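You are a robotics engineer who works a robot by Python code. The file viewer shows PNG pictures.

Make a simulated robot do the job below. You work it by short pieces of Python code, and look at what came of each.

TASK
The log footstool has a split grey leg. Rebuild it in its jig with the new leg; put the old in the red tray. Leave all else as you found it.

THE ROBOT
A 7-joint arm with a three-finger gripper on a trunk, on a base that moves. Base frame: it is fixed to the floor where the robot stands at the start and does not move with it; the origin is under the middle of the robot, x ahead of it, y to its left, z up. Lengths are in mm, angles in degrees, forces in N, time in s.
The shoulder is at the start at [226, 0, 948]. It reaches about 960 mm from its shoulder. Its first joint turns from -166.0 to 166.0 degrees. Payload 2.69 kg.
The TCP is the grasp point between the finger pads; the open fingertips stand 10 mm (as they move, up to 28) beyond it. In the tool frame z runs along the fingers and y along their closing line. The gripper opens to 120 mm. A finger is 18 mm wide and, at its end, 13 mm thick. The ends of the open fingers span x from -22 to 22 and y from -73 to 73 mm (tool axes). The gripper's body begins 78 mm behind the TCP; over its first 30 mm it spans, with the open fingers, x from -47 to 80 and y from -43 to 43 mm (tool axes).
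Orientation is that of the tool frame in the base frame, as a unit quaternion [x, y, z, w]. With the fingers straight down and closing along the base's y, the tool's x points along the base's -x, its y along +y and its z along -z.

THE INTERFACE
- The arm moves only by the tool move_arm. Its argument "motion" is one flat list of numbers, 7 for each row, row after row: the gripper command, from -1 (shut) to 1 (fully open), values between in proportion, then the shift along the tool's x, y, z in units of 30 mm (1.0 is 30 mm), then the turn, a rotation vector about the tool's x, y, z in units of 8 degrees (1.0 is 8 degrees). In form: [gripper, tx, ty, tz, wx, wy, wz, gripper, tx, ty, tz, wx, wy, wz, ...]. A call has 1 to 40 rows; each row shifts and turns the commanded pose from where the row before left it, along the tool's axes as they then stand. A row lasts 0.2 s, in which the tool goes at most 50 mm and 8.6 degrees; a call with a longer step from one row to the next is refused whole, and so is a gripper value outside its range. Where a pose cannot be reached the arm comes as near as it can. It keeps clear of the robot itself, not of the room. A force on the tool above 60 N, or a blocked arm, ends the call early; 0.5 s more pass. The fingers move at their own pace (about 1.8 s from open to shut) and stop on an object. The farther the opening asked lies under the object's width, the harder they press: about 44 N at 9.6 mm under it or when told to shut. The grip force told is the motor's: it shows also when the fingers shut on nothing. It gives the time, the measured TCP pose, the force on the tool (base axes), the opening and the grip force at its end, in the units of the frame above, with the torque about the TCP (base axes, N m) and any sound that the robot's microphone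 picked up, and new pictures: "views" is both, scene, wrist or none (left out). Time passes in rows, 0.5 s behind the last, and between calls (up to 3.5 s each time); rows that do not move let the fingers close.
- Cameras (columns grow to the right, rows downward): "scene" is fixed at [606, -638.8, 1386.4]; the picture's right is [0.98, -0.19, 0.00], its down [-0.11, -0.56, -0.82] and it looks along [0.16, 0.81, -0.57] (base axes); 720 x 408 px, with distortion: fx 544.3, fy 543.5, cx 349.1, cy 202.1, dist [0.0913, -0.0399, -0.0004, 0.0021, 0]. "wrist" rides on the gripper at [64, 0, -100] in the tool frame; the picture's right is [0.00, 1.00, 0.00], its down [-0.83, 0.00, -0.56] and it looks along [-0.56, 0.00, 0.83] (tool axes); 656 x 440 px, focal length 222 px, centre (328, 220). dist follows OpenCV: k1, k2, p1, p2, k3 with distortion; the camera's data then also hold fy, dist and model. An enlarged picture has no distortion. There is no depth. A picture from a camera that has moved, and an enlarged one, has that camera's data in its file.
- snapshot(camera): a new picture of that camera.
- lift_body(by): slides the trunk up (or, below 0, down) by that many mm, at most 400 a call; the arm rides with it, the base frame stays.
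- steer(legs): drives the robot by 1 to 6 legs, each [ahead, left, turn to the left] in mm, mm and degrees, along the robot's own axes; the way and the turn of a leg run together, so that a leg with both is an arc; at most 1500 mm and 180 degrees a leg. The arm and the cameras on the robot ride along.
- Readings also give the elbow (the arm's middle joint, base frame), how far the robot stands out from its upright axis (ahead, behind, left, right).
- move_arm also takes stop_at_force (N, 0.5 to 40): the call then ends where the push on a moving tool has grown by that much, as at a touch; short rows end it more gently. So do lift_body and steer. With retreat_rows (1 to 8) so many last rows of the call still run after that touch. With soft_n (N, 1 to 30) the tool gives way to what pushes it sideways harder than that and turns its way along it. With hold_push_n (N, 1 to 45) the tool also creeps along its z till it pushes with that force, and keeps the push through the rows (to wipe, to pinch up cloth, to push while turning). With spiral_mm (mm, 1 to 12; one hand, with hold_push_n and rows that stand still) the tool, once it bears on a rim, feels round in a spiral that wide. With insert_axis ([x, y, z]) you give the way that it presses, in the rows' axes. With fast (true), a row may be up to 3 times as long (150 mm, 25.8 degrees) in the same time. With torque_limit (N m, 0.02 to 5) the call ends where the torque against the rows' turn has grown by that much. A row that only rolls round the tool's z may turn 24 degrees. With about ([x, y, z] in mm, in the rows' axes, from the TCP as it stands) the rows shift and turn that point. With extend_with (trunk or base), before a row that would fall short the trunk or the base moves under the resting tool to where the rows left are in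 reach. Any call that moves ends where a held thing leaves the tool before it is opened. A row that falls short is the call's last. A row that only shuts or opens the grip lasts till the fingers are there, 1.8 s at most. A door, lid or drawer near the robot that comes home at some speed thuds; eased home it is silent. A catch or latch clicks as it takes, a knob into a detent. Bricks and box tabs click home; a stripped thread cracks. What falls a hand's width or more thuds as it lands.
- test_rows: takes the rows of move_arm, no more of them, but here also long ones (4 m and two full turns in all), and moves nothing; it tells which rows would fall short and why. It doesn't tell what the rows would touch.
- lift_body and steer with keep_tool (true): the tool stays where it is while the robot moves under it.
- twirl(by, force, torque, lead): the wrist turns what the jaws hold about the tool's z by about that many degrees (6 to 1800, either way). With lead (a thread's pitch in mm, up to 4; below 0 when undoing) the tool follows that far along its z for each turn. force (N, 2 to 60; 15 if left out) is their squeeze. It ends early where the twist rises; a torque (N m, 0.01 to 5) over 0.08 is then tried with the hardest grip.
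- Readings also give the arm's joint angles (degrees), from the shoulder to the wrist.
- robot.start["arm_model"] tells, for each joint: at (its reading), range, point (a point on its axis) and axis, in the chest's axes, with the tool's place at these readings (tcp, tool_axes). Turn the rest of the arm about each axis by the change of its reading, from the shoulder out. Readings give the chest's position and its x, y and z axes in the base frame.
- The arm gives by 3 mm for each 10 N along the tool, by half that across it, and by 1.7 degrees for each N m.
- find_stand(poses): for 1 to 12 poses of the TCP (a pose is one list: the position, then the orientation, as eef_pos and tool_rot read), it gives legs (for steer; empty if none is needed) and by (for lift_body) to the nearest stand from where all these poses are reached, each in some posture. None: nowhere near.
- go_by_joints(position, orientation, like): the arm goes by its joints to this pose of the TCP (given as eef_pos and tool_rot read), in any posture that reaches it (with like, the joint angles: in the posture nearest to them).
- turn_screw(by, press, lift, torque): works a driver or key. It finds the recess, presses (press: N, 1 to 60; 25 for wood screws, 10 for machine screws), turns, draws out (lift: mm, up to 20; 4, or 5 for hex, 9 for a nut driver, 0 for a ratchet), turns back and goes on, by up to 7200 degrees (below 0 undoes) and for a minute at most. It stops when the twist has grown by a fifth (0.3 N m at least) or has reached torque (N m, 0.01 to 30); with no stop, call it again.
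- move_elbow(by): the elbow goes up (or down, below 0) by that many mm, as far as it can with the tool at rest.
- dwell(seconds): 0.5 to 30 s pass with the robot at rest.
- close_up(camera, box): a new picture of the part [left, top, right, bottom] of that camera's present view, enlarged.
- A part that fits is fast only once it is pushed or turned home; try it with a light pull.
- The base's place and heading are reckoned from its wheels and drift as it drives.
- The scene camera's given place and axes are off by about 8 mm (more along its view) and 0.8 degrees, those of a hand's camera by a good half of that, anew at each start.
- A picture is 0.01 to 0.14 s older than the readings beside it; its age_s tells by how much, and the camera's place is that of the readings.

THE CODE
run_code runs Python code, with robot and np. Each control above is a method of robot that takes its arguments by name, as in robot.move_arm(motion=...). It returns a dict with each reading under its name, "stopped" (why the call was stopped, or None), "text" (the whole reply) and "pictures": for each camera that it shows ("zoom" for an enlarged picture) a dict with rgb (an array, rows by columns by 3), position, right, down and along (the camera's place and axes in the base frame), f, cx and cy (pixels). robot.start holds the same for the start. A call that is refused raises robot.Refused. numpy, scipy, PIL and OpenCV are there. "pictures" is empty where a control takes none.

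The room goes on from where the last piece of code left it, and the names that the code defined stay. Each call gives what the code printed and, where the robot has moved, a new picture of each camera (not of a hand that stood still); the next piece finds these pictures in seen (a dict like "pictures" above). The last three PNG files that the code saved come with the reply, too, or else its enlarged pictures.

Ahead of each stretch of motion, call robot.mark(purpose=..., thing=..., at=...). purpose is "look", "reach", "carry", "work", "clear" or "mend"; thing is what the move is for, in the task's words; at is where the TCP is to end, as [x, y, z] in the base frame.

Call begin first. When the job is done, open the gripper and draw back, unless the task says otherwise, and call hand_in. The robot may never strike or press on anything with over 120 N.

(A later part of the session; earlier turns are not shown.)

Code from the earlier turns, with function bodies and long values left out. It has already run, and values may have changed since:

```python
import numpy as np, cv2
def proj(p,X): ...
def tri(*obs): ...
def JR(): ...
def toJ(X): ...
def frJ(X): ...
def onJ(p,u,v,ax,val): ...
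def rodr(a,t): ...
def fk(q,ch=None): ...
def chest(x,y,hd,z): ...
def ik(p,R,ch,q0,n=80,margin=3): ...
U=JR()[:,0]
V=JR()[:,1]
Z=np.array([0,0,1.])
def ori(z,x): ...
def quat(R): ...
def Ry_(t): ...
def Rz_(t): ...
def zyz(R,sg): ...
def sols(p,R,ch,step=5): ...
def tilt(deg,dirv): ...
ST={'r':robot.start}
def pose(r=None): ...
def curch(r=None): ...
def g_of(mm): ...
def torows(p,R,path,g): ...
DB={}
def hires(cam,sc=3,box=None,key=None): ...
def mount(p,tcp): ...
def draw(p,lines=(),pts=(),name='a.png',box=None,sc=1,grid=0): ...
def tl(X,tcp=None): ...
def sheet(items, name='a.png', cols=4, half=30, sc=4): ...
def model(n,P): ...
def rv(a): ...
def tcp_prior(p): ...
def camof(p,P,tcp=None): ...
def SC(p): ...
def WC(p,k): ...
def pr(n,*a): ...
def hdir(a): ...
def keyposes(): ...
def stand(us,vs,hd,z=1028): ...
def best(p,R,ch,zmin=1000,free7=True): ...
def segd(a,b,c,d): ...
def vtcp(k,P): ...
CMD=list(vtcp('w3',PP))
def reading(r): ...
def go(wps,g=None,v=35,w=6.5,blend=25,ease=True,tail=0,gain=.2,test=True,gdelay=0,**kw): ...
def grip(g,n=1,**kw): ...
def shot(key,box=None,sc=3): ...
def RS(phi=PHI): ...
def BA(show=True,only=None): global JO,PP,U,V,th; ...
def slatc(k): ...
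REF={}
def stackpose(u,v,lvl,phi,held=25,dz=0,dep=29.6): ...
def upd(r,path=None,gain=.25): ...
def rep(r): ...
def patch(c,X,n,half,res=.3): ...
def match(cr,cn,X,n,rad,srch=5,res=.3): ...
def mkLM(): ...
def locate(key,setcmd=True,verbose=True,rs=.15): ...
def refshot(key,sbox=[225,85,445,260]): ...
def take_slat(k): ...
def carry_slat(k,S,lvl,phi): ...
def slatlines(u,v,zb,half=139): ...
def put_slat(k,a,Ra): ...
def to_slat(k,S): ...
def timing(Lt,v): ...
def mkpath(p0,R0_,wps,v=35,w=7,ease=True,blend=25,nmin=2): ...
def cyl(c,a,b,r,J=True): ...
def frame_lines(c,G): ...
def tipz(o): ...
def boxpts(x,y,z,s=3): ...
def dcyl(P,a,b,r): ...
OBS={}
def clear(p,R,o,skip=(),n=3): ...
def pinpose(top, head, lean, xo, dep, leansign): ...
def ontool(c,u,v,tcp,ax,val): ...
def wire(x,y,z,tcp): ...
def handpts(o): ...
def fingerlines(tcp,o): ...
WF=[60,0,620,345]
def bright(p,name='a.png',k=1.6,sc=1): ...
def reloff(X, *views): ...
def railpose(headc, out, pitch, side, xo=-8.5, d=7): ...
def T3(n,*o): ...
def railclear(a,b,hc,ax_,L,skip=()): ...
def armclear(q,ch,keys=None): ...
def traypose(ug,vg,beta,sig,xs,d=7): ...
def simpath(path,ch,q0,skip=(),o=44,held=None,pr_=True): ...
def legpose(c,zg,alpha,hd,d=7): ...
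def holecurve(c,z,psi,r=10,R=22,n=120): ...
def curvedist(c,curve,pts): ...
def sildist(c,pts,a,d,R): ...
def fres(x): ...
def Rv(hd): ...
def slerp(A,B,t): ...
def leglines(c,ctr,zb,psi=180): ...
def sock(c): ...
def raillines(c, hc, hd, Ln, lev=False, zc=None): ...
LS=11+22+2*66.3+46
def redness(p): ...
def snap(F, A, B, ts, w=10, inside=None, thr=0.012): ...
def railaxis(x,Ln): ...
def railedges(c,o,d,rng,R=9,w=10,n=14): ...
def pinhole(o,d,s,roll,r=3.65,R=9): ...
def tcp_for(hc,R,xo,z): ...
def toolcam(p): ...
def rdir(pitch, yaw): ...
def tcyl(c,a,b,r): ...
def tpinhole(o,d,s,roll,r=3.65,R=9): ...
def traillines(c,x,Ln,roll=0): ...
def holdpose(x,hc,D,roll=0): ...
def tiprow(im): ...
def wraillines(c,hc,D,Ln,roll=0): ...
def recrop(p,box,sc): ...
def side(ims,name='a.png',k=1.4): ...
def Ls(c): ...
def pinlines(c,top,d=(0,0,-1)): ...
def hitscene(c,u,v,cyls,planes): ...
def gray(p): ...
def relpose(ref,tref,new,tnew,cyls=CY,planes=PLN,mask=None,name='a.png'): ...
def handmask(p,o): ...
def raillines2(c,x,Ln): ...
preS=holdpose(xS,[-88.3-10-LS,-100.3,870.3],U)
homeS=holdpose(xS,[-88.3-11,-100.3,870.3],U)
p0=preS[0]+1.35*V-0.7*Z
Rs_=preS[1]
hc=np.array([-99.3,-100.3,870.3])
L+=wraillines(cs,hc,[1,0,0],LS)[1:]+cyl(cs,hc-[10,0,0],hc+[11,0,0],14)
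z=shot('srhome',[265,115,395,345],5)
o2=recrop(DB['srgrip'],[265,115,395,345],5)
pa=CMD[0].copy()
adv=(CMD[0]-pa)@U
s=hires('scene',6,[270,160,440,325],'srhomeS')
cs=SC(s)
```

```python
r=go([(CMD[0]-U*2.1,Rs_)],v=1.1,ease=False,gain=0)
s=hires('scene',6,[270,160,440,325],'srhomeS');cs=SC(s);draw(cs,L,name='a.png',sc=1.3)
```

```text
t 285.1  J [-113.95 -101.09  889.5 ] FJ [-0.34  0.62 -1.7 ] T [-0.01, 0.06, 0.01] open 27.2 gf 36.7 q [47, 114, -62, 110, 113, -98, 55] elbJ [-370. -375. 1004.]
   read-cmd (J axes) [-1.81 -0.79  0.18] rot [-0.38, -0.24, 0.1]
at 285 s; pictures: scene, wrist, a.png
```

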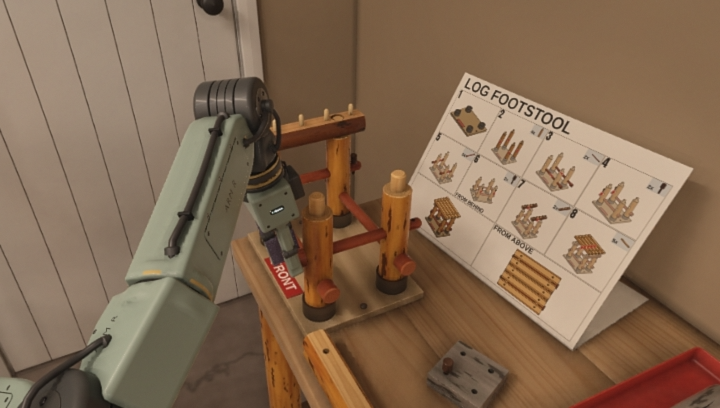

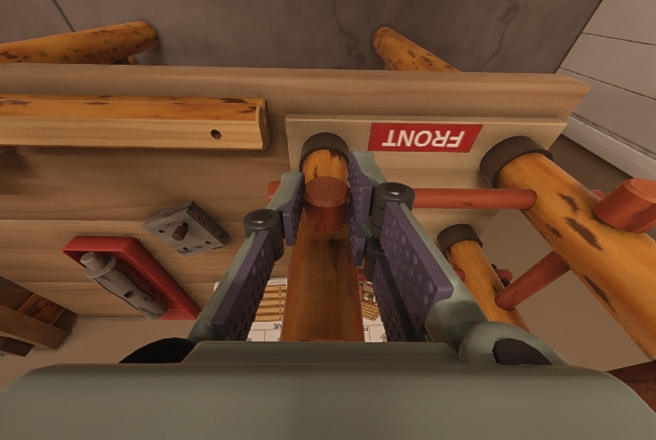

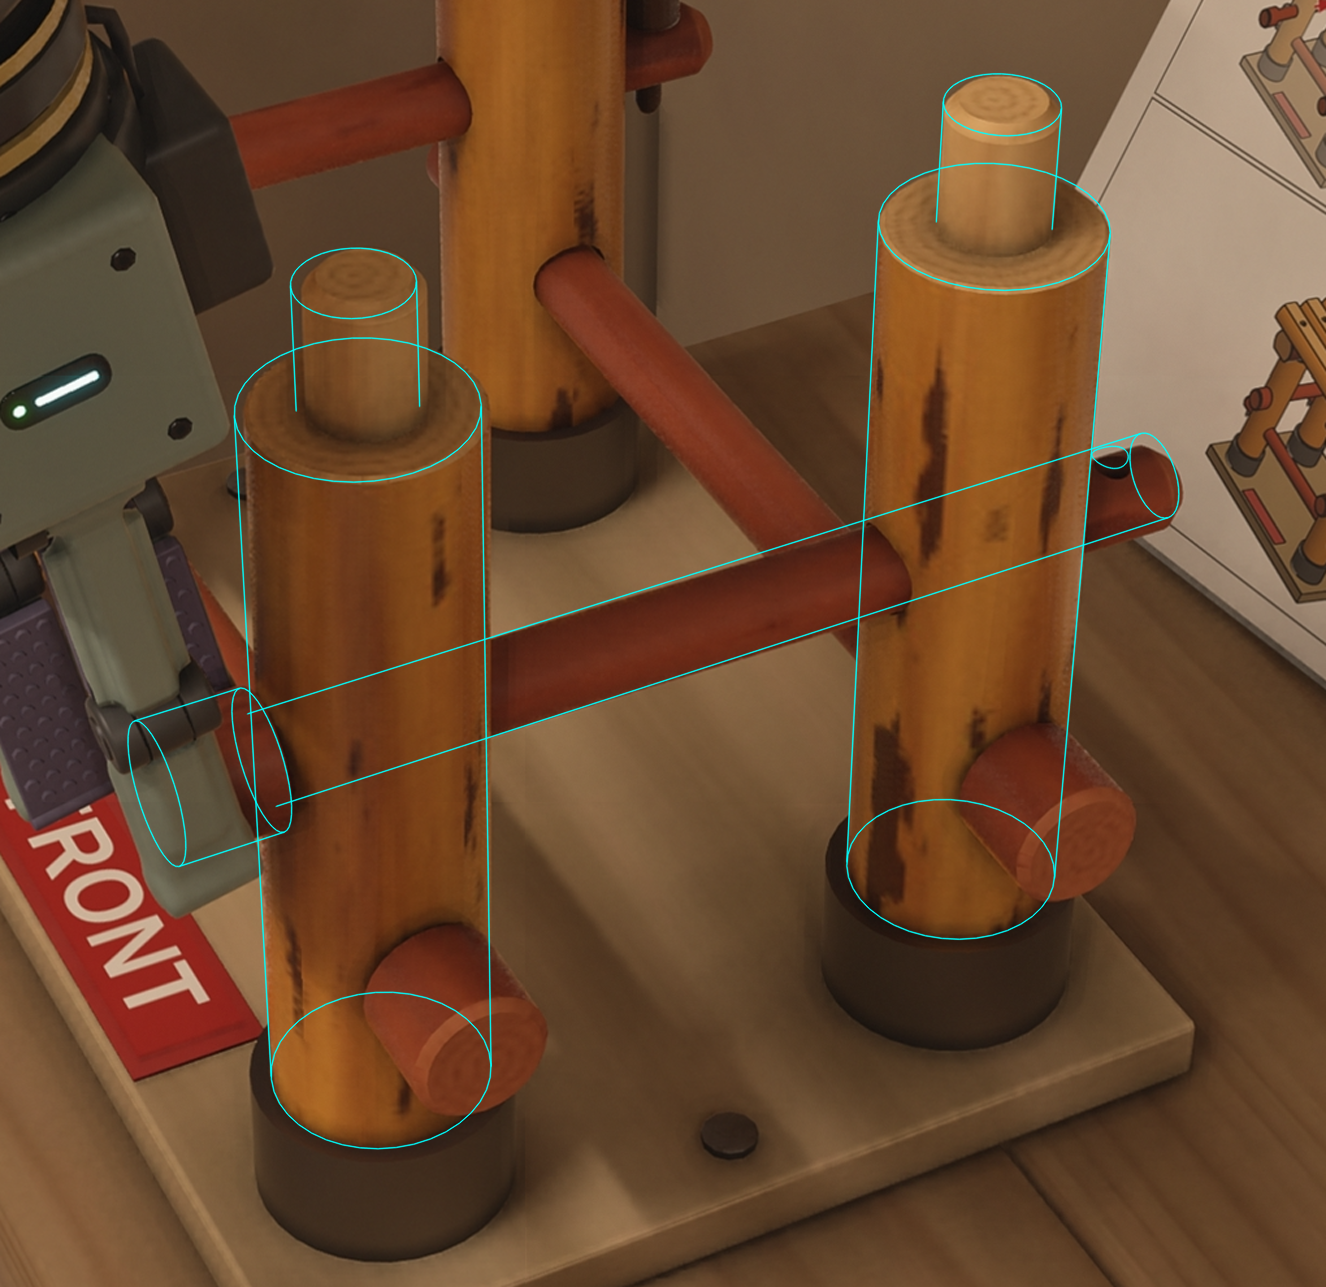

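```python
OBS['shortR']=([-88.3,-100.3,869.5],[112.3,-100.3,869.5],9);OBS['sheadR']=([-111.3,-100.3,869.5],[-88.3,-100.3,869.5],14)
CMD[0]=CMD[0]-U*1.0
print([clear(CMD[0]+Z*dz,CMD[1],35,['sheadR'],1) for dz in(0,20,50,80,120)])
qP,RR_=REF['pRput'];pR=REF['pR'][0]
chh=(curch()[0]+Z*185,curch()[1])
wp7=[(frJ([-20,-250,1010]),slerp(CMD[1],RR_,.6)),(qP+Z*75,RR_),(qP+Z*21,RR_)]
path=mkpath(CMD[0]+Z*185,CMD[1],wp7,v=40,w=6.8,blend=28)
q=simpath(path,chh,ST['r']['joint angles'],o=30)
print('---')
wp8=[(qP+Z*45,RR_),(frJ([105,-235,935]),RR_),(frJ([122,-135,965]),RR_),(pR+Z*48+U*6,RR_),(pR+Z*35+U*1.5,RR_)]
path=mkpath(qP,RR_,wp8,v=36,w=6.8,blend=20)
held=(np.array([[0,0,20]])+np.linspace(0,35,6)[:,None]*(RR_.T@-Z),4)
q=simpath(path,chh,q,o=15,held=held,skip=['pinC'])
for k in['pRpre','pRgrip','pRup','pRblk','pRput']:
    p=DB[k];print(k,p['rgb'].shape,round(p['f']),toJ(p['prior'][0]),toJ(p['cmd'][0]),toJ(p['fit'][0]) if 'fit' in p else None,p['opening'])
side([recrop(dict(DB[k],cam='wrist'),[275,100,385,260],3.2)['rgb'] for k in['pRgrip','pRup','pRblk','pRput']],'a.png',1.5)
```

```text
[[(4.4, 'finger', 'legFR')], [(4.4, 'finger', 'legFR')], [(4.4, 'finger', 'legFR')], [(5.5, 'finger', 'legFR')], [(21.7, 'finger', 'tenFR')]]
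[-107, -109, 1070] [45, 112, -62, 108, 111, -101, 55] 3 (75.4, 'finger', 'tenFR') (198, 'fl', 'tenFR')
[-94, -131, 1061] [46, 111, -64, 106, 110, -101, 54] 3 (63.8, 'finger', 'tenFR') (188, 'fl', 'tenFR')
[-75, -161, 1048] [47, 110, -67, 102, 109, -101, 51] 4 (53.6, 'finger', 'tenFR') (177, 'fl', 'tenFR')
[-56, -191, 1035] [48, 111, -72, 97, 110, -99, 47] 5 (60.0, 'finger', 'tenFR') (173, 'fl', 'tenFR')
[-38, -222, 1022] [47, 111, -76, 91, 109, -100, 45] 6 (82.7, 'finger', 'tenFR') (177, 'fl', 'tenFR')
[-19, -248, 1005] [45, 112, -81, 85, 111, -98, 42] 6 (103.0, 'finger', 'legFR') (181, 'fl', 'tenFR')
[-3, -262, 975] [43, 109, -85, 81, 109, -97, 41] 4 (115.8, 'finger', 'legFR') (174, 'fl', 'tenFR')
[13, -273, 942] [41, 107, -88, 76, 108, -96, 41] 4 (125.5, 'finger', 'pinC') (161, 'fl', 'tenBR')
[29, -284, 909] [38, 104, -92, 71, 106, -95, 40] 5 (91.8, 'finger', 'pinC') (153, 'fl', 'tenBR')
[43, -293, 876] [35, 102, -94, 66, 105, -94, 39] 5 (58.9, 'finger', 'pinC') (148, 'fl', 'legBR')
[46, -295, 848] [35, 100, -96, 65, 104, -93, 39] 2 (32.4, 'finger', 'pinC') (143, 'fl', 'legBR')
[46, -295, 831] [35, 98, -97, 65, 104, -91, 39] 1 (16.2, 'finger', 'pinC') (136, 'fl', 'pinC')
[46, -295, 823] [35, 98, -97, 65, 103, -91, 39] 1 (10.0, 'finger', 'pinC') (129, 'fl', 'pinC')
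[46, -295, 821] [35, 98, -97, 65, 103, -91, 39] 0 (8.6, 'finger', 'pinC') (127, 'fl', 'pinC')
---
[46, -295, 811] [35, 97, -98, 66, 103, -90, 39] 1 (44.2, 'finger', 'table') (137, 'wrist', 'tenBR') (120, 'stM2') 13
[47, -295, 834] [35, 99, -97, 65, 104, -92, 39] 2 (68.0, 'finger', 'table') (139, 'fl', 'legBR') (122, 'stM2') 37
[57, -284, 863] [32, 102, -98, 62, 107, -93, 38] 3 (96.2, 'finger', 'table') (135, 'fl', 'legBR') (135, 'lheadB') 65
[74, -267, 887] [27, 105, -102, 56, 112, -93, 37] 6 (98.4, 'finger', 'lheadB') (129, 'fl', 'tenBR') (118, 'lheadB') 90
[90, -250, 912] [21, 108, -106, 49, 117, -94, 34] 7 (94.5, 'finger', 'lheadB') (126, 'fl', 'tenBR') (105, 'lheadB') 115
[104, -230, 934] [15, 110, -112, 42, 122, -96, 32] 7 (81.6, 'link', 'legBR') (124, 'fl', 'tenBR') (98, 'lheadB') 137
[111, -199, 946] [12, 110, -110, 40, 121, -98, 34] 3 (55.0, 'finger', 'legBR') (112, 'fl', 'tenBR') (81, 'legBR') 148
[117, -167, 955] [8, 110, -108, 38, 119, -99, 36] 4 (30.8, 'finger', 'legBR') (104, 'fl', 'tenBR') (56, 'legBR') 158
[120, -135, 962] [5, 110, -106, 36, 118, -101, 39] 3 (16.6, 'finger', 'legBR') (100, 'fl', 'tenBR') (36, 'legBR') 164
[114, -113, 955] [6, 111, -108, 41, 120, -98, 43] 5 (7.5, 'finger', 'legBR') (88, 'fl', 'tenBR') (20, 'shortR') 158
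[110, -103, 947] [6, 112, -110, 45, 123, -96, 44] 4 (6.5, 'finger', 'legBR') (79, 'fl', 'tenBR') (10, 'shortR') 150
[108, -102, 941] [7, 112, -110, 47, 123, -95, 45] 2 (4.9, 'finger', 'legBR') (72, 'fl', 'tenBR') (4, 'shortR') 144
[107, -102, 939] [7, 112, -110, 47, 123, -94, 45] 1 (4.3, 'finger', 'legBR') (70, 'fl', 'tenBR') (2, 'shortR') 142
pRpre (1035, 1680, 3) 666 [ 111.45 -103.69  926.68] [ 112.01 -102.5   925.91] [ 112.16 -102.95  926.04] 21.9
pRgrip (1035, 1260, 3) 666 [ 105.24 -103.11  904.64] [ 105.45 -102.45  904.42] [ 104.9  -105.65  905.67] 14.3
pRup (1035, 1680, 3) 666 [ 105.12 -102.97  937.57] [ 105.45 -102.45  937.42] [ 106.15 -101.7   936.62] 14.3
pRblk (1035, 1680, 3) 666 [  44.43 -295.13  821.76] [  45.52 -295.23  822.72] [  44.33 -293.67  821.31] 14.3
pRput (1035, 1680, 3) 666 [  45.93 -296.45  799.89] [  46.07 -295.48  800.2 ] None 21.8
at 285 s; pictures: a.png
```

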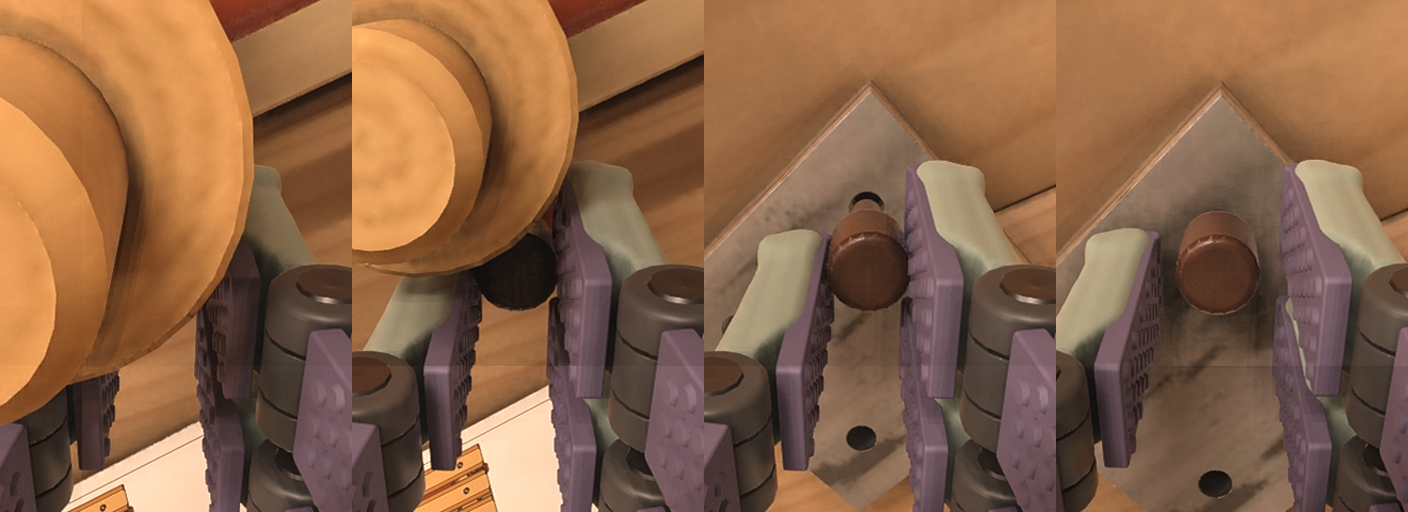

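```python
robot.mark(purpose='clear',thing='short side rail',at=(CMD[0]+Z*185).tolist())
r=grip(g_of(36),1)
zc=curch()[0][2];r=robot.lift_body(by=185);ST['r']=r;rep(r);print(curch()[0][2]-zc);CMD[0]=CMD[0]+Z*185
robot.mark(purpose='reach',thing='rear pin',at=qP.tolist())
if not r['stopped']: r=go(wp7,g=g_of(22),v=40,w=6.8,blend=28,gain=0)
```

```text
t 286.1  J [-114.32 -100.57  891.2 ] FJ [-0.08 -0.29  0.6 ] T [0.03, -0.02, -0.01] open 35.3 gf 0.0 q [46, 114, -62, 109, 113, -99, 55] elbJ [-370. -373. 1006.]
    ['mean force: [0.17, 0.19, -1.07]']
t 288.9  J [-113.15 -101.21 1074.7 ] FJ [ 0.27 -0.49  0.9 ] T [0.02, -0.01, 0.02] open 35.3 gf 0.0 q [47, 114, -62, 110, 113, -98, 55] elbJ [-372. -376. 1191.]
185.5999999999999
t 292.0  J [  45.77 -296.29  822.6 ] FJ [ 0.23 -0.27  0.7 ] T [0.02, 0.0, 0.0] open 21.8 gf 0.1 q [35, 94, -91, 66, 97, -94, 40] elbJ [-295. -362. 1051.]
   read-cmd (J axes) [-0.3  -0.81  1.4 ] rot [-0.2, -0.04, 0.15]
at 292 s; pictures: scene, wrist
```

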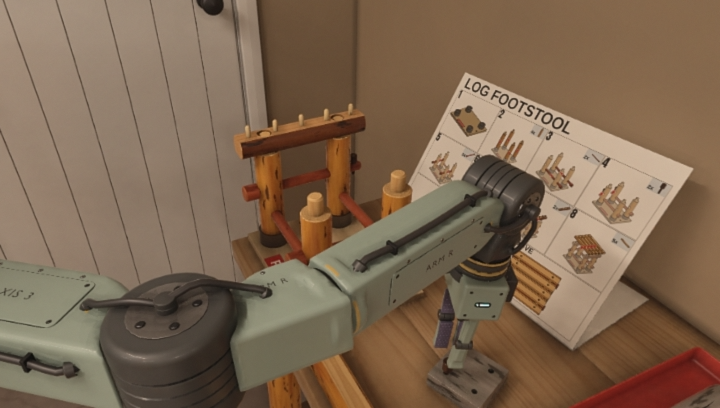

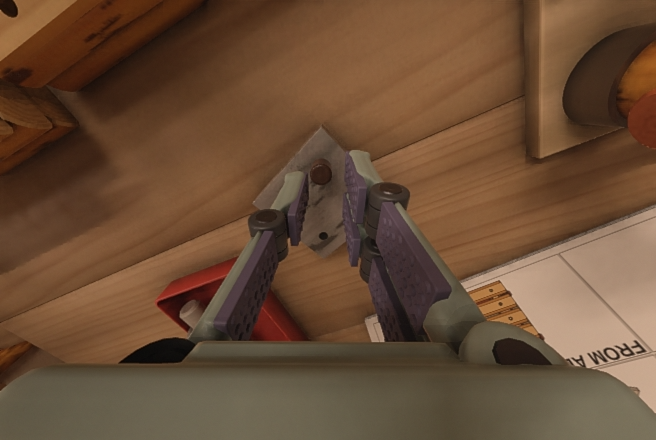

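```python
h=shot('pRpre2',[60,0,656,345]);z=shot('pRpre2Z',[290,120,360,250],6);f_=locate('pRpre2',False)
c=camof(z,PP,z['prior']);print(toJ(z['prior'][0]))
def pinlines(c,top,d=(0,0,-1)):
    top=np.array(top,float);d=np.array(d,float)/np.linalg.norm(d)
    return cyl(c,top+d,top+16.3*d,7.1)+cyl(c,top+16.3*d,top+25*d,3.2)[1:]
a=draw(c,pinlines(c,[38.3,-293.2,786.6]),name=None,sc=1.5)
side([a,cv2.resize(z['rgb'],None,fx=1.5,fy=1.5,interpolation=cv2.INTER_CUBIC)],'a.png',1.8)
s=hires('scene',6,[425,335,485,390],'blkS2');cs=SC(s);a=draw(cs,pinlines(cs,[38.3,-293.2,786.6]),name=None,sc=2)
side([a,cv2.resize(s['rgb'],None,fx=2,fy=2,interpolation=cv2.INTER_CUBIC)],'b.png',1.8)
t,R=DB['pRgrip']['prior'];print(R.T@(frJ([97.9,-100.3,894.5])-t))
t,R=z['prior'];print(R.T@(frJ([38.3,-293.2,786.6])-(t-21*Z)))
```

```text
no landmarks
[  45.85 -295.26  821.7 ]
[ 6.94 -0.53 10.78]
[ 6.46 -1.33 14.72]
at 292 s; pictures: a.png, b.png
```

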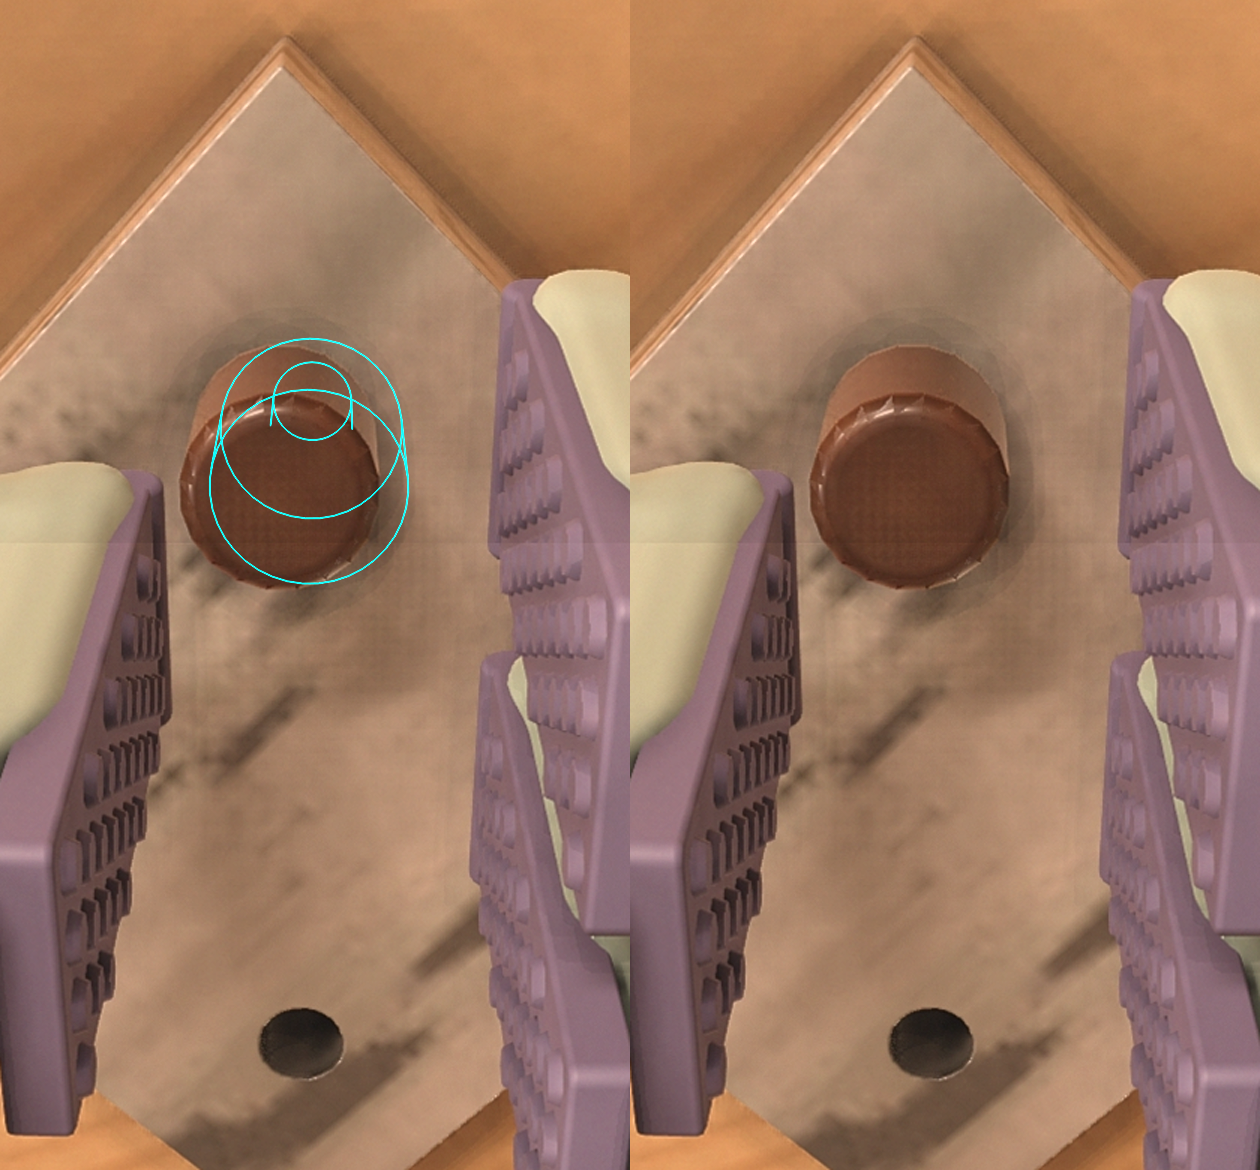

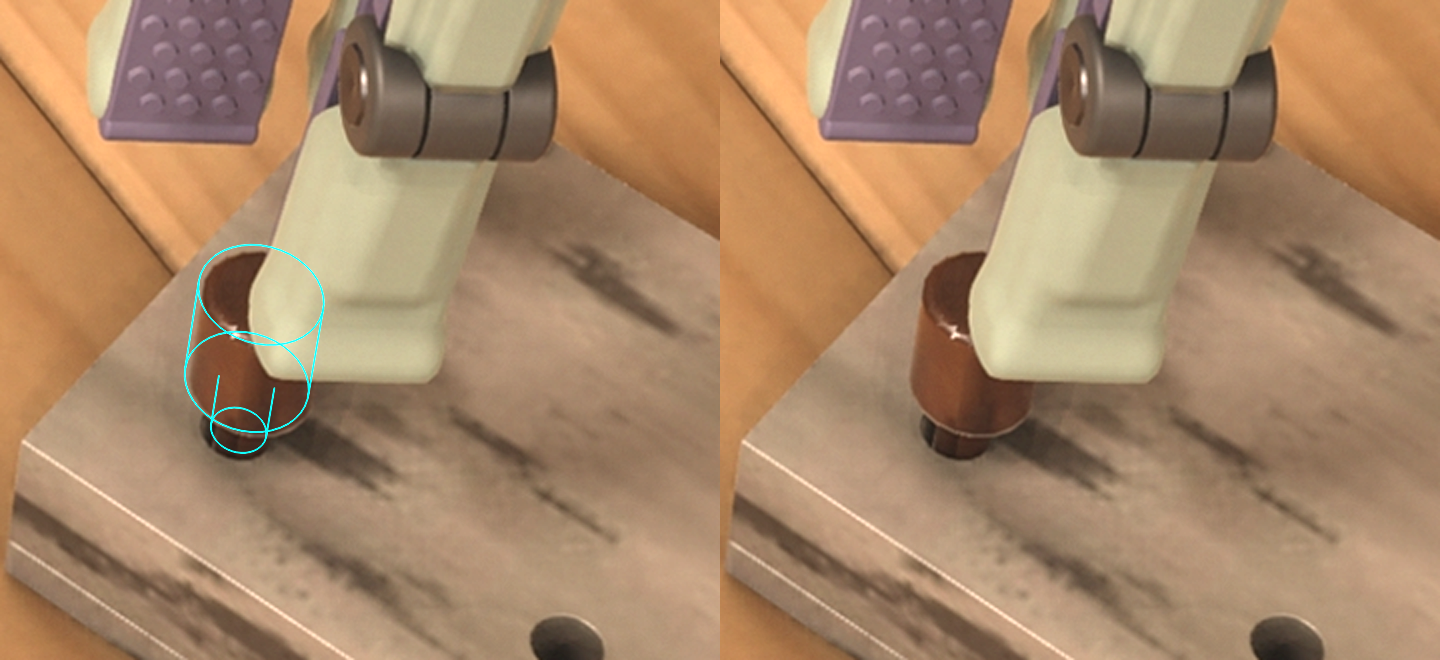

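```python
qP2=qP-RR_[:,1]*3.1-RR_[:,0]*0.8-Z*1.5
r=go([(qP2+Z*15,RR_),(qP2,RR_)],v=6,blend=0,gain=0,stop_at_force=4)
if not r['stopped']:
    r=grip(g_of(8.5),1);r=grip(g_of(8.5),1)
z=shot('pRgrip2',[275,100,385,260],6)
side([recrop(dict(DB[k],cam='wrist'),[275,100,385,260],6)['rgb'] for k in['pRblk','pRgrip2']],'a.png',1.6)
```

```text
t 293.5  J [  45.86 -297.77  800.1 ] FJ [-0.18 -0.99  0.6 ] T [0.01, 0.0, 0.02] open 21.8 gf 0.2 q [35, 92, -92, 65, 96, -93, 39] elbJ [-295. -361. 1038.]
   read-cmd (J axes) [0.38 0.86 1.47] rot [-0.19, -0.04, 0.04]
t 294.6  J [  45.81 -297.96  800.  ] FJ [-0.26 -1.28 -0.7 ] T [-0.06, 0.02, 0.0] open 13.9 gf 19.4 q [35, 92, -92, 65, 96, -93, 39] elbJ [-295. -361. 1038.]
    ['mean force: [0.22, -0.06, 0.13]']
t 294.9  J [  45.81 -297.96  800.  ] FJ [ 0.12 -0.66  0.3 ] T [0.0, 0.01, 0.0] open 13.9 gf 19.6 q [35, 92, -92, 65, 96, -93, 39] elbJ [-295. -361. 1038.]
    ['mean force: [-0.04, -0.74, 0.14]']
at 295 s; pictures: scene, wrist, a.png
```

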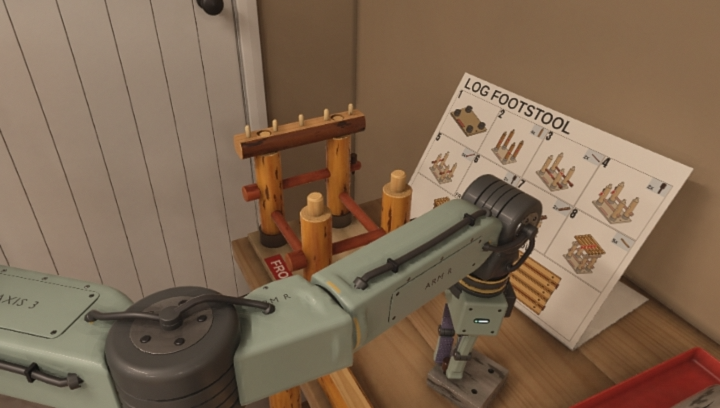

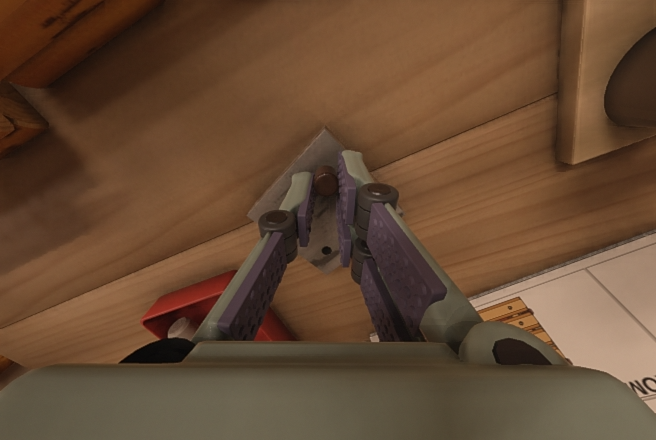

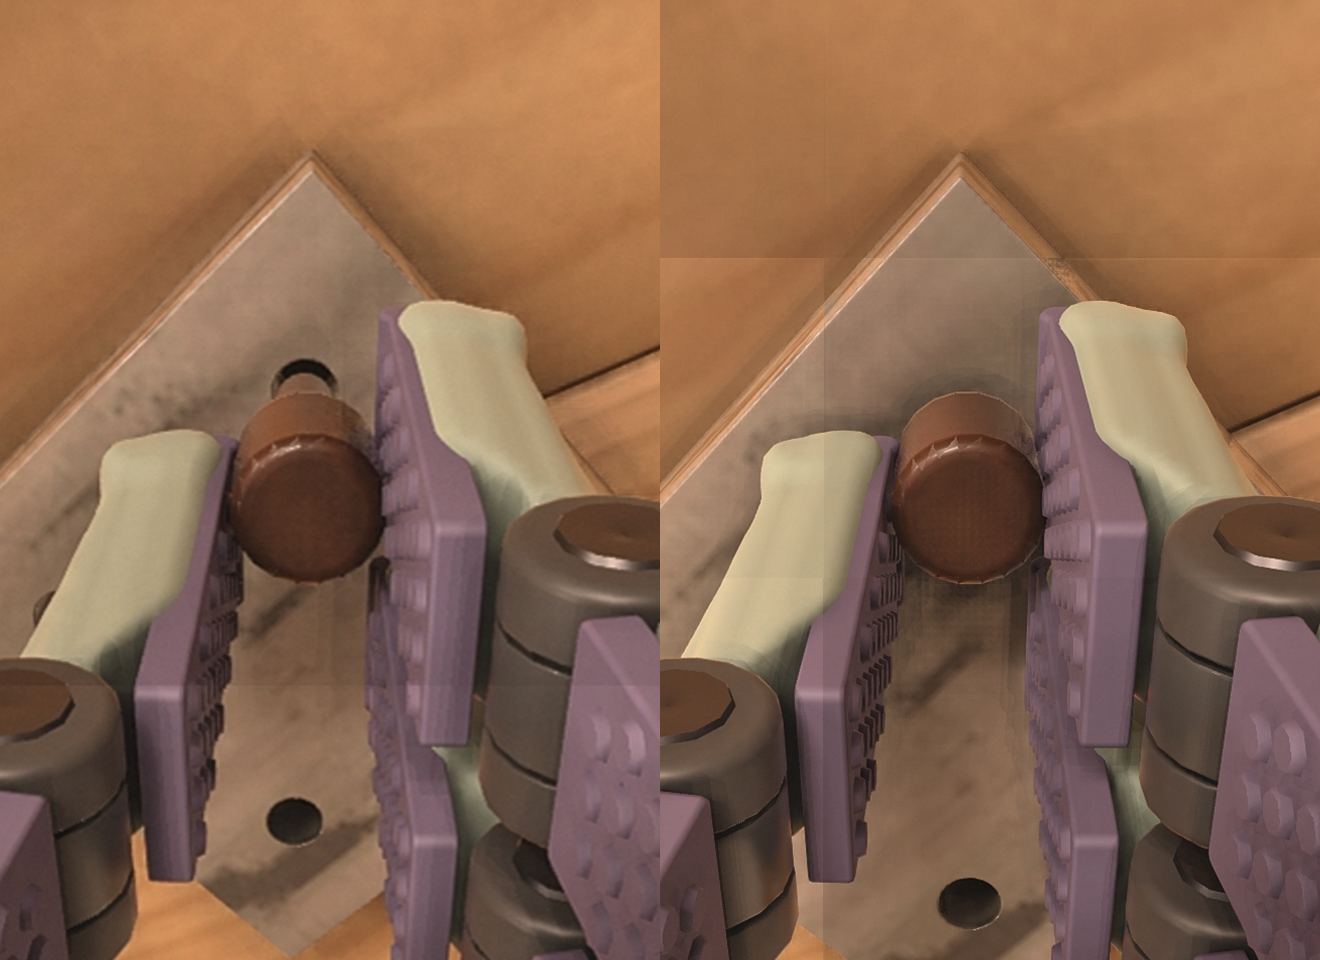

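```python
OBS.pop('pinC')
CMD[0]=qP2+RR_[:,1]*1.5
wp8=[(CMD[0]+Z*50,RR_),(frJ([108,-235,935]),RR_),(frJ([126,-135,965]),RR_),(pR+Z*48+U*9,RR_),(pR+Z*34+U*2.5,RR_)]
robot.mark(purpose='carry',thing='rear pin',at=pR.tolist())
r=go(wp8,v=34,w=6.8,blend=20,gain=0)
```

```text
t 298.2  J [ 105.23 -103.5   939.3 ] FJ [-0.47  0.55  0.3 ] T [-0.03, -0.04, 0.02] open 13.9 gf 19.5 q [9, 102, -87, 48, 101, -104, 49] elbJ [-216. -220. 1105.]
   read-cmd (J axes) [-2.72 -1.06  0.88] rot [-0.19, -0.04, 0.04]
at 298 s; pictures: scene, wrist
```

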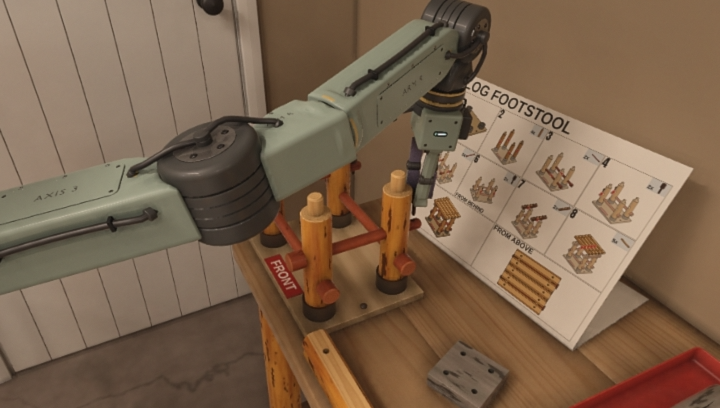

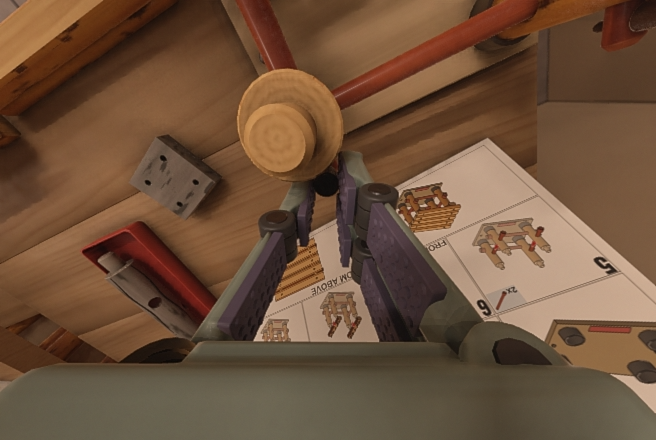

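```python
h=shot('pRhov2',WF);f_=locate('pRhov2',False)
s=hires('scene',6,[390,185,450,245],'pRhov2S')
o=DB['pRupS'];print(o['rgb'].shape,o['f'],o['cx'],o['cy'],s['f'],s['cx'],s['cy'])
Bs=[398,192,440,240]
side([recrop(dict(o,cam='scene'),Bs,16)['rgb'],recrop(s,Bs,16)['rgb']],'a.png',1.6)
side([recrop(dict(DB['pRup'],cam='wrist'),[225,55,385,215],4.4)['rgb'],recrop(h,[225,55,385,215],4.4)['rgb']],'b.png',1.3)
```

```text
locate pRhov2 J [ 106.94 -101.47  939.14] fit-cmd [-1.    0.98  0.72] rot [-0.14, -0.0, 0.1] sd [0.91, 1.07, 1.24] bA(2.4) bD(2.6)
(411, 720, 3) 3729.9 -124.1 117.4 3265.7999999999997 -245.39999999999986 102.59999999999997
at 298 s; pictures: a.png, b.png
```

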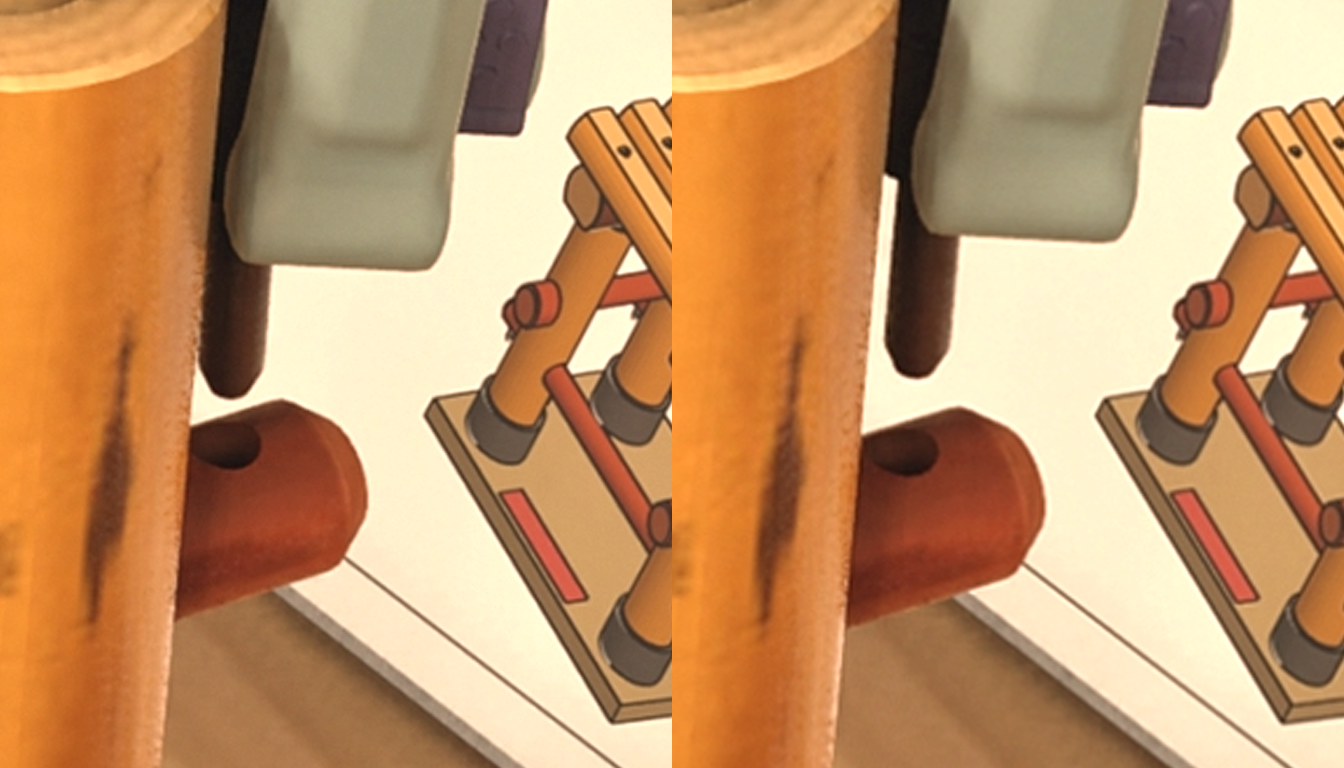

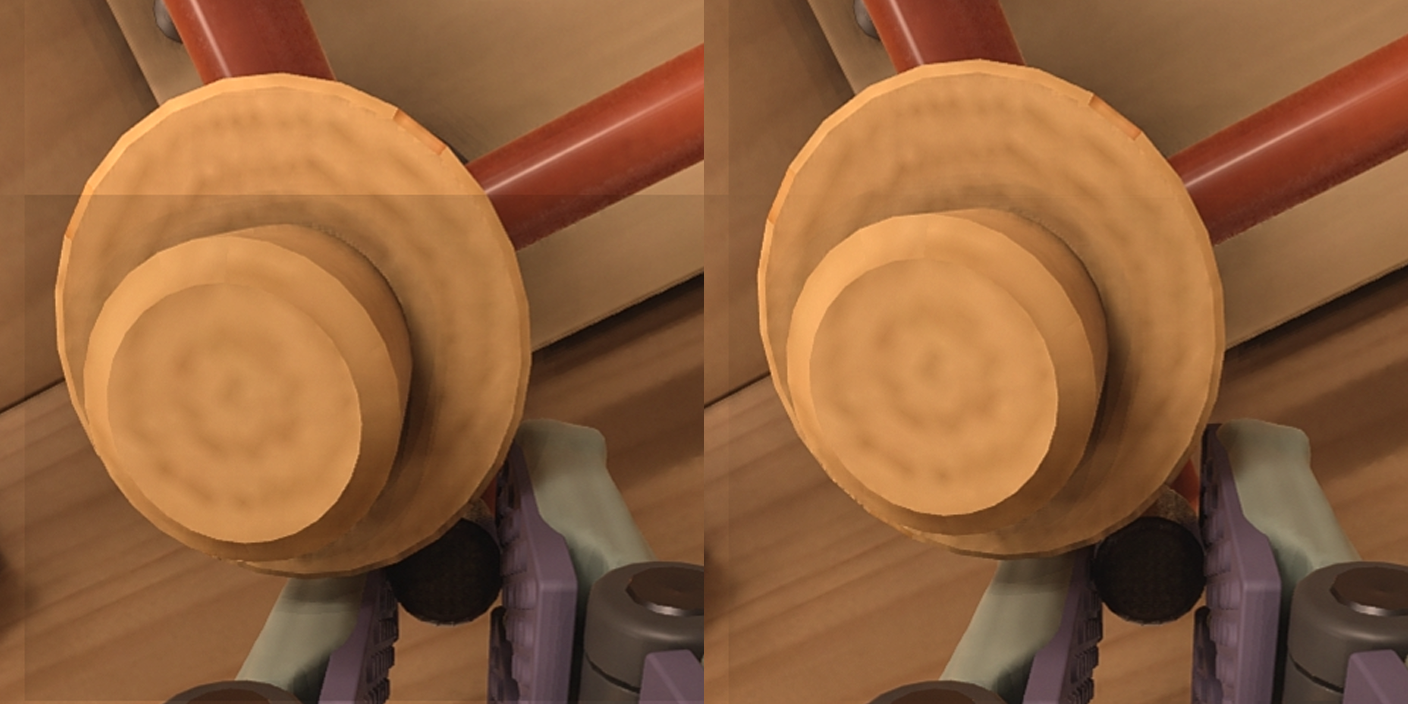

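```python
ref=DB['pRup'];m=handmask(ref,14);m[470:600,740:860]=0
PL2=[(972,66.3-8,66.3+8,-108.3,-92.3),(944,66.3-22,66.3+22,-122.3,-78.3),(754,-106,106,-142,142),(739,-134,420,-900,160)]
m[480:,1000:]=0;m[690:,600:1000]=0;m[:420,:330]=0
tn=relpose(ref,ref['fit'],h,h['fit'],planes=PL2,mask=m,name='a.png')
# check with the tenon's top and the shoulder circles
cr=camof(recrop(dict(ref,cam='wrist'),[225,55,385,215],4.4),PP,ref['fit']);cn=camof(recrop(h,[225,55,385,215],4.4),PP,tn)
print(onJ(cr,234,412,2,972),onJ(cn,934-704,386,2,972),onJ(cr,294,325,2,944),onJ(cn,991-704,308,2,944))
cs=SC(recrop(s,Bs,16));X=frJ([98,-100.3,878]);Jm=np.array([proj(cs,X+a)[0]-proj(cs,X)[0] for a in(U,V,Z)]).T;print(Jm)
d=(tn[0]-ref['fit'][0])@JR();print('hand shift in scene px',Jm@d,'seen (16,-30)')
print('hole shift',np.linalg.solve(Jm[:,:2],np.array([7,7])-Jm[:,2]*(-.1)))
print('hole ref',onJ(cs,226,444,2,878),'new',onJ(cs,233,451,2,878))
```

```text
inliers 47 of 249 new-ref [1.39 0.22 2.47] rot [-0.23  0.15  0.07] sd [0.02 0.03 0.04]
[ 66.34 -98.99 972.  ] [ 66.36 -98.93 972.  ] [ 64.35 -97.76 944.  ] [ 64.29 -97.84 944.  ]
[[ 8.59 -5.49  0.73]
 [-2.71 -5.39 -8.18]]
hand shift in scene px [ 12.58 -25.13] seen (16,-30)
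hole shift [ 0.07 -1.18]
hole ref [  96.63 -102.13  878.  ] new [  96.62 -103.42  878.  ]
at 298 s; pictures: a.png
```

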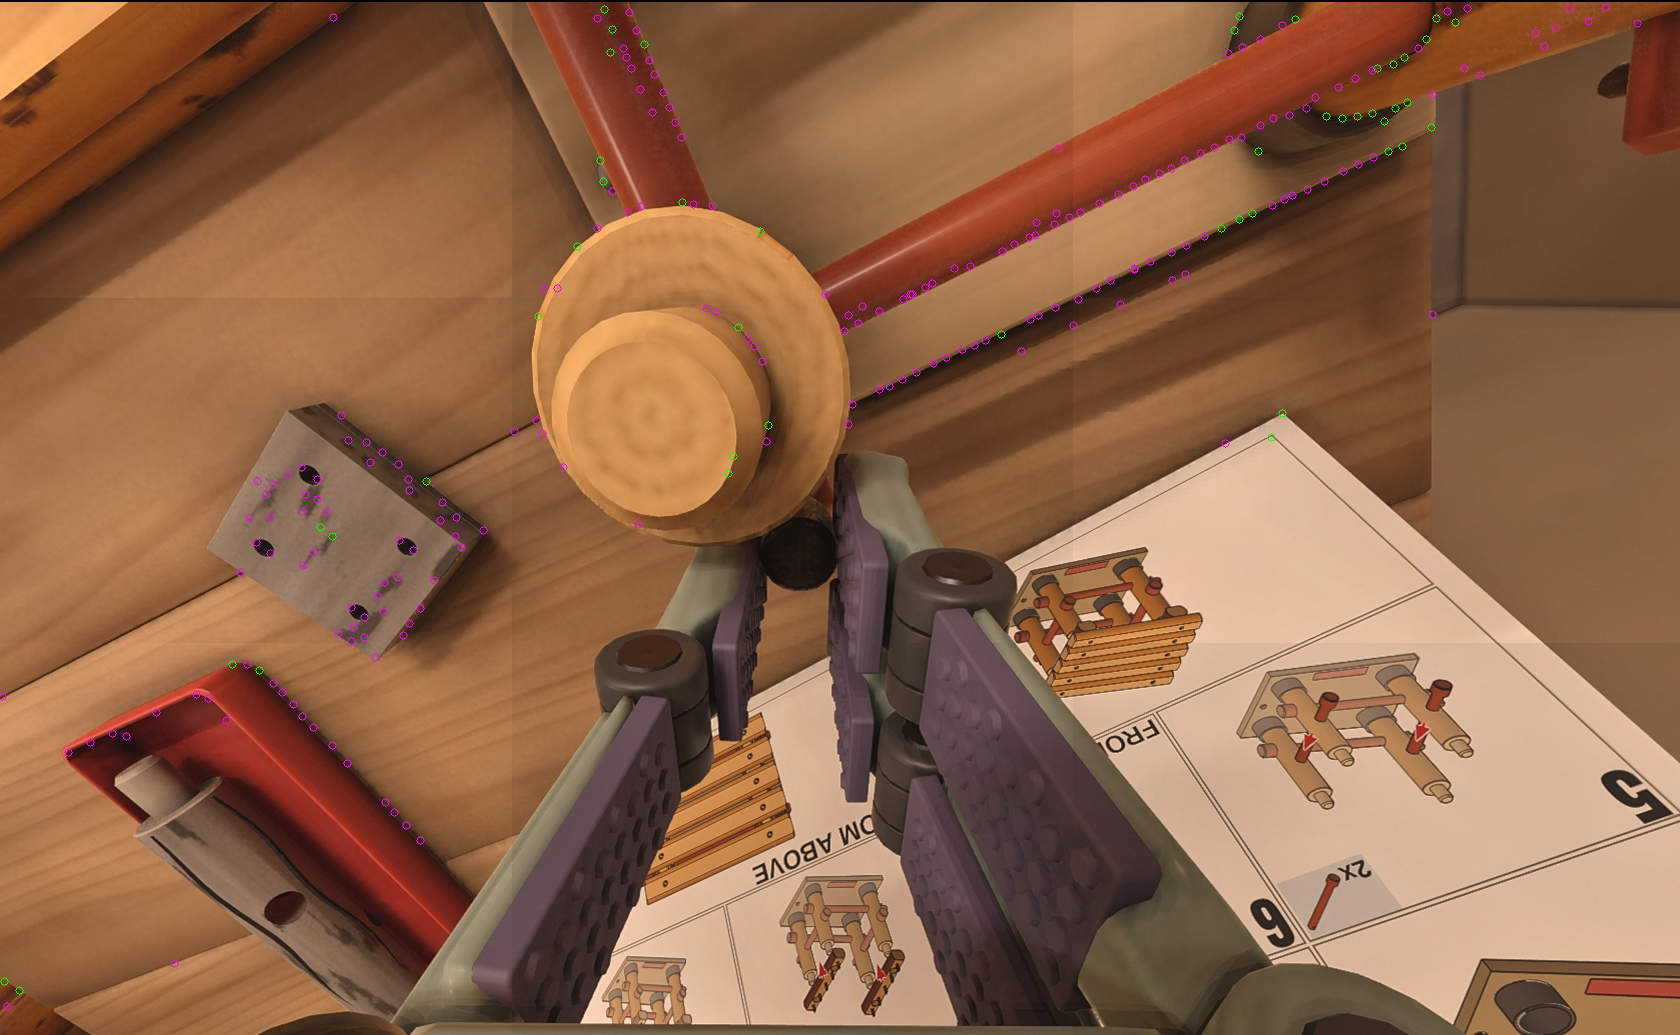

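```python
pa=CMD[0]+JR()@np.array([-1.35,-1.2,0])
r=go([(pa-Z*3.5,RR_),(pa-Z*36,RR_)],v=3,ease=False,blend=0,gain=0,stop_at_force=3.5)
s=hires('scene',6,[390,185,450,250],'pRin2S');o=DB['pRgripS']
Bs=[398,195,440,248]
side([recrop(dict(o,cam='scene'),Bs,16)['rgb'],recrop(s,Bs,16)['rgb']],'a.png',1.6)
```

```text
t 301.1  J [ 104.84 -104.85  905.  ] FJ [-0.6   0.07  2.2 ] T [-0.03, 0.04, 0.03] open 13.9 gf 19.8 q [11, 100, -88, 52, 100, -100, 51] elbJ [-211. -231. 1091.]
   read-cmd (J axes) [-1.75 -1.2   2.58] rot [-0.2, -0.16, 0.15]
at 301 s; pictures: scene, wrist, a.png
```

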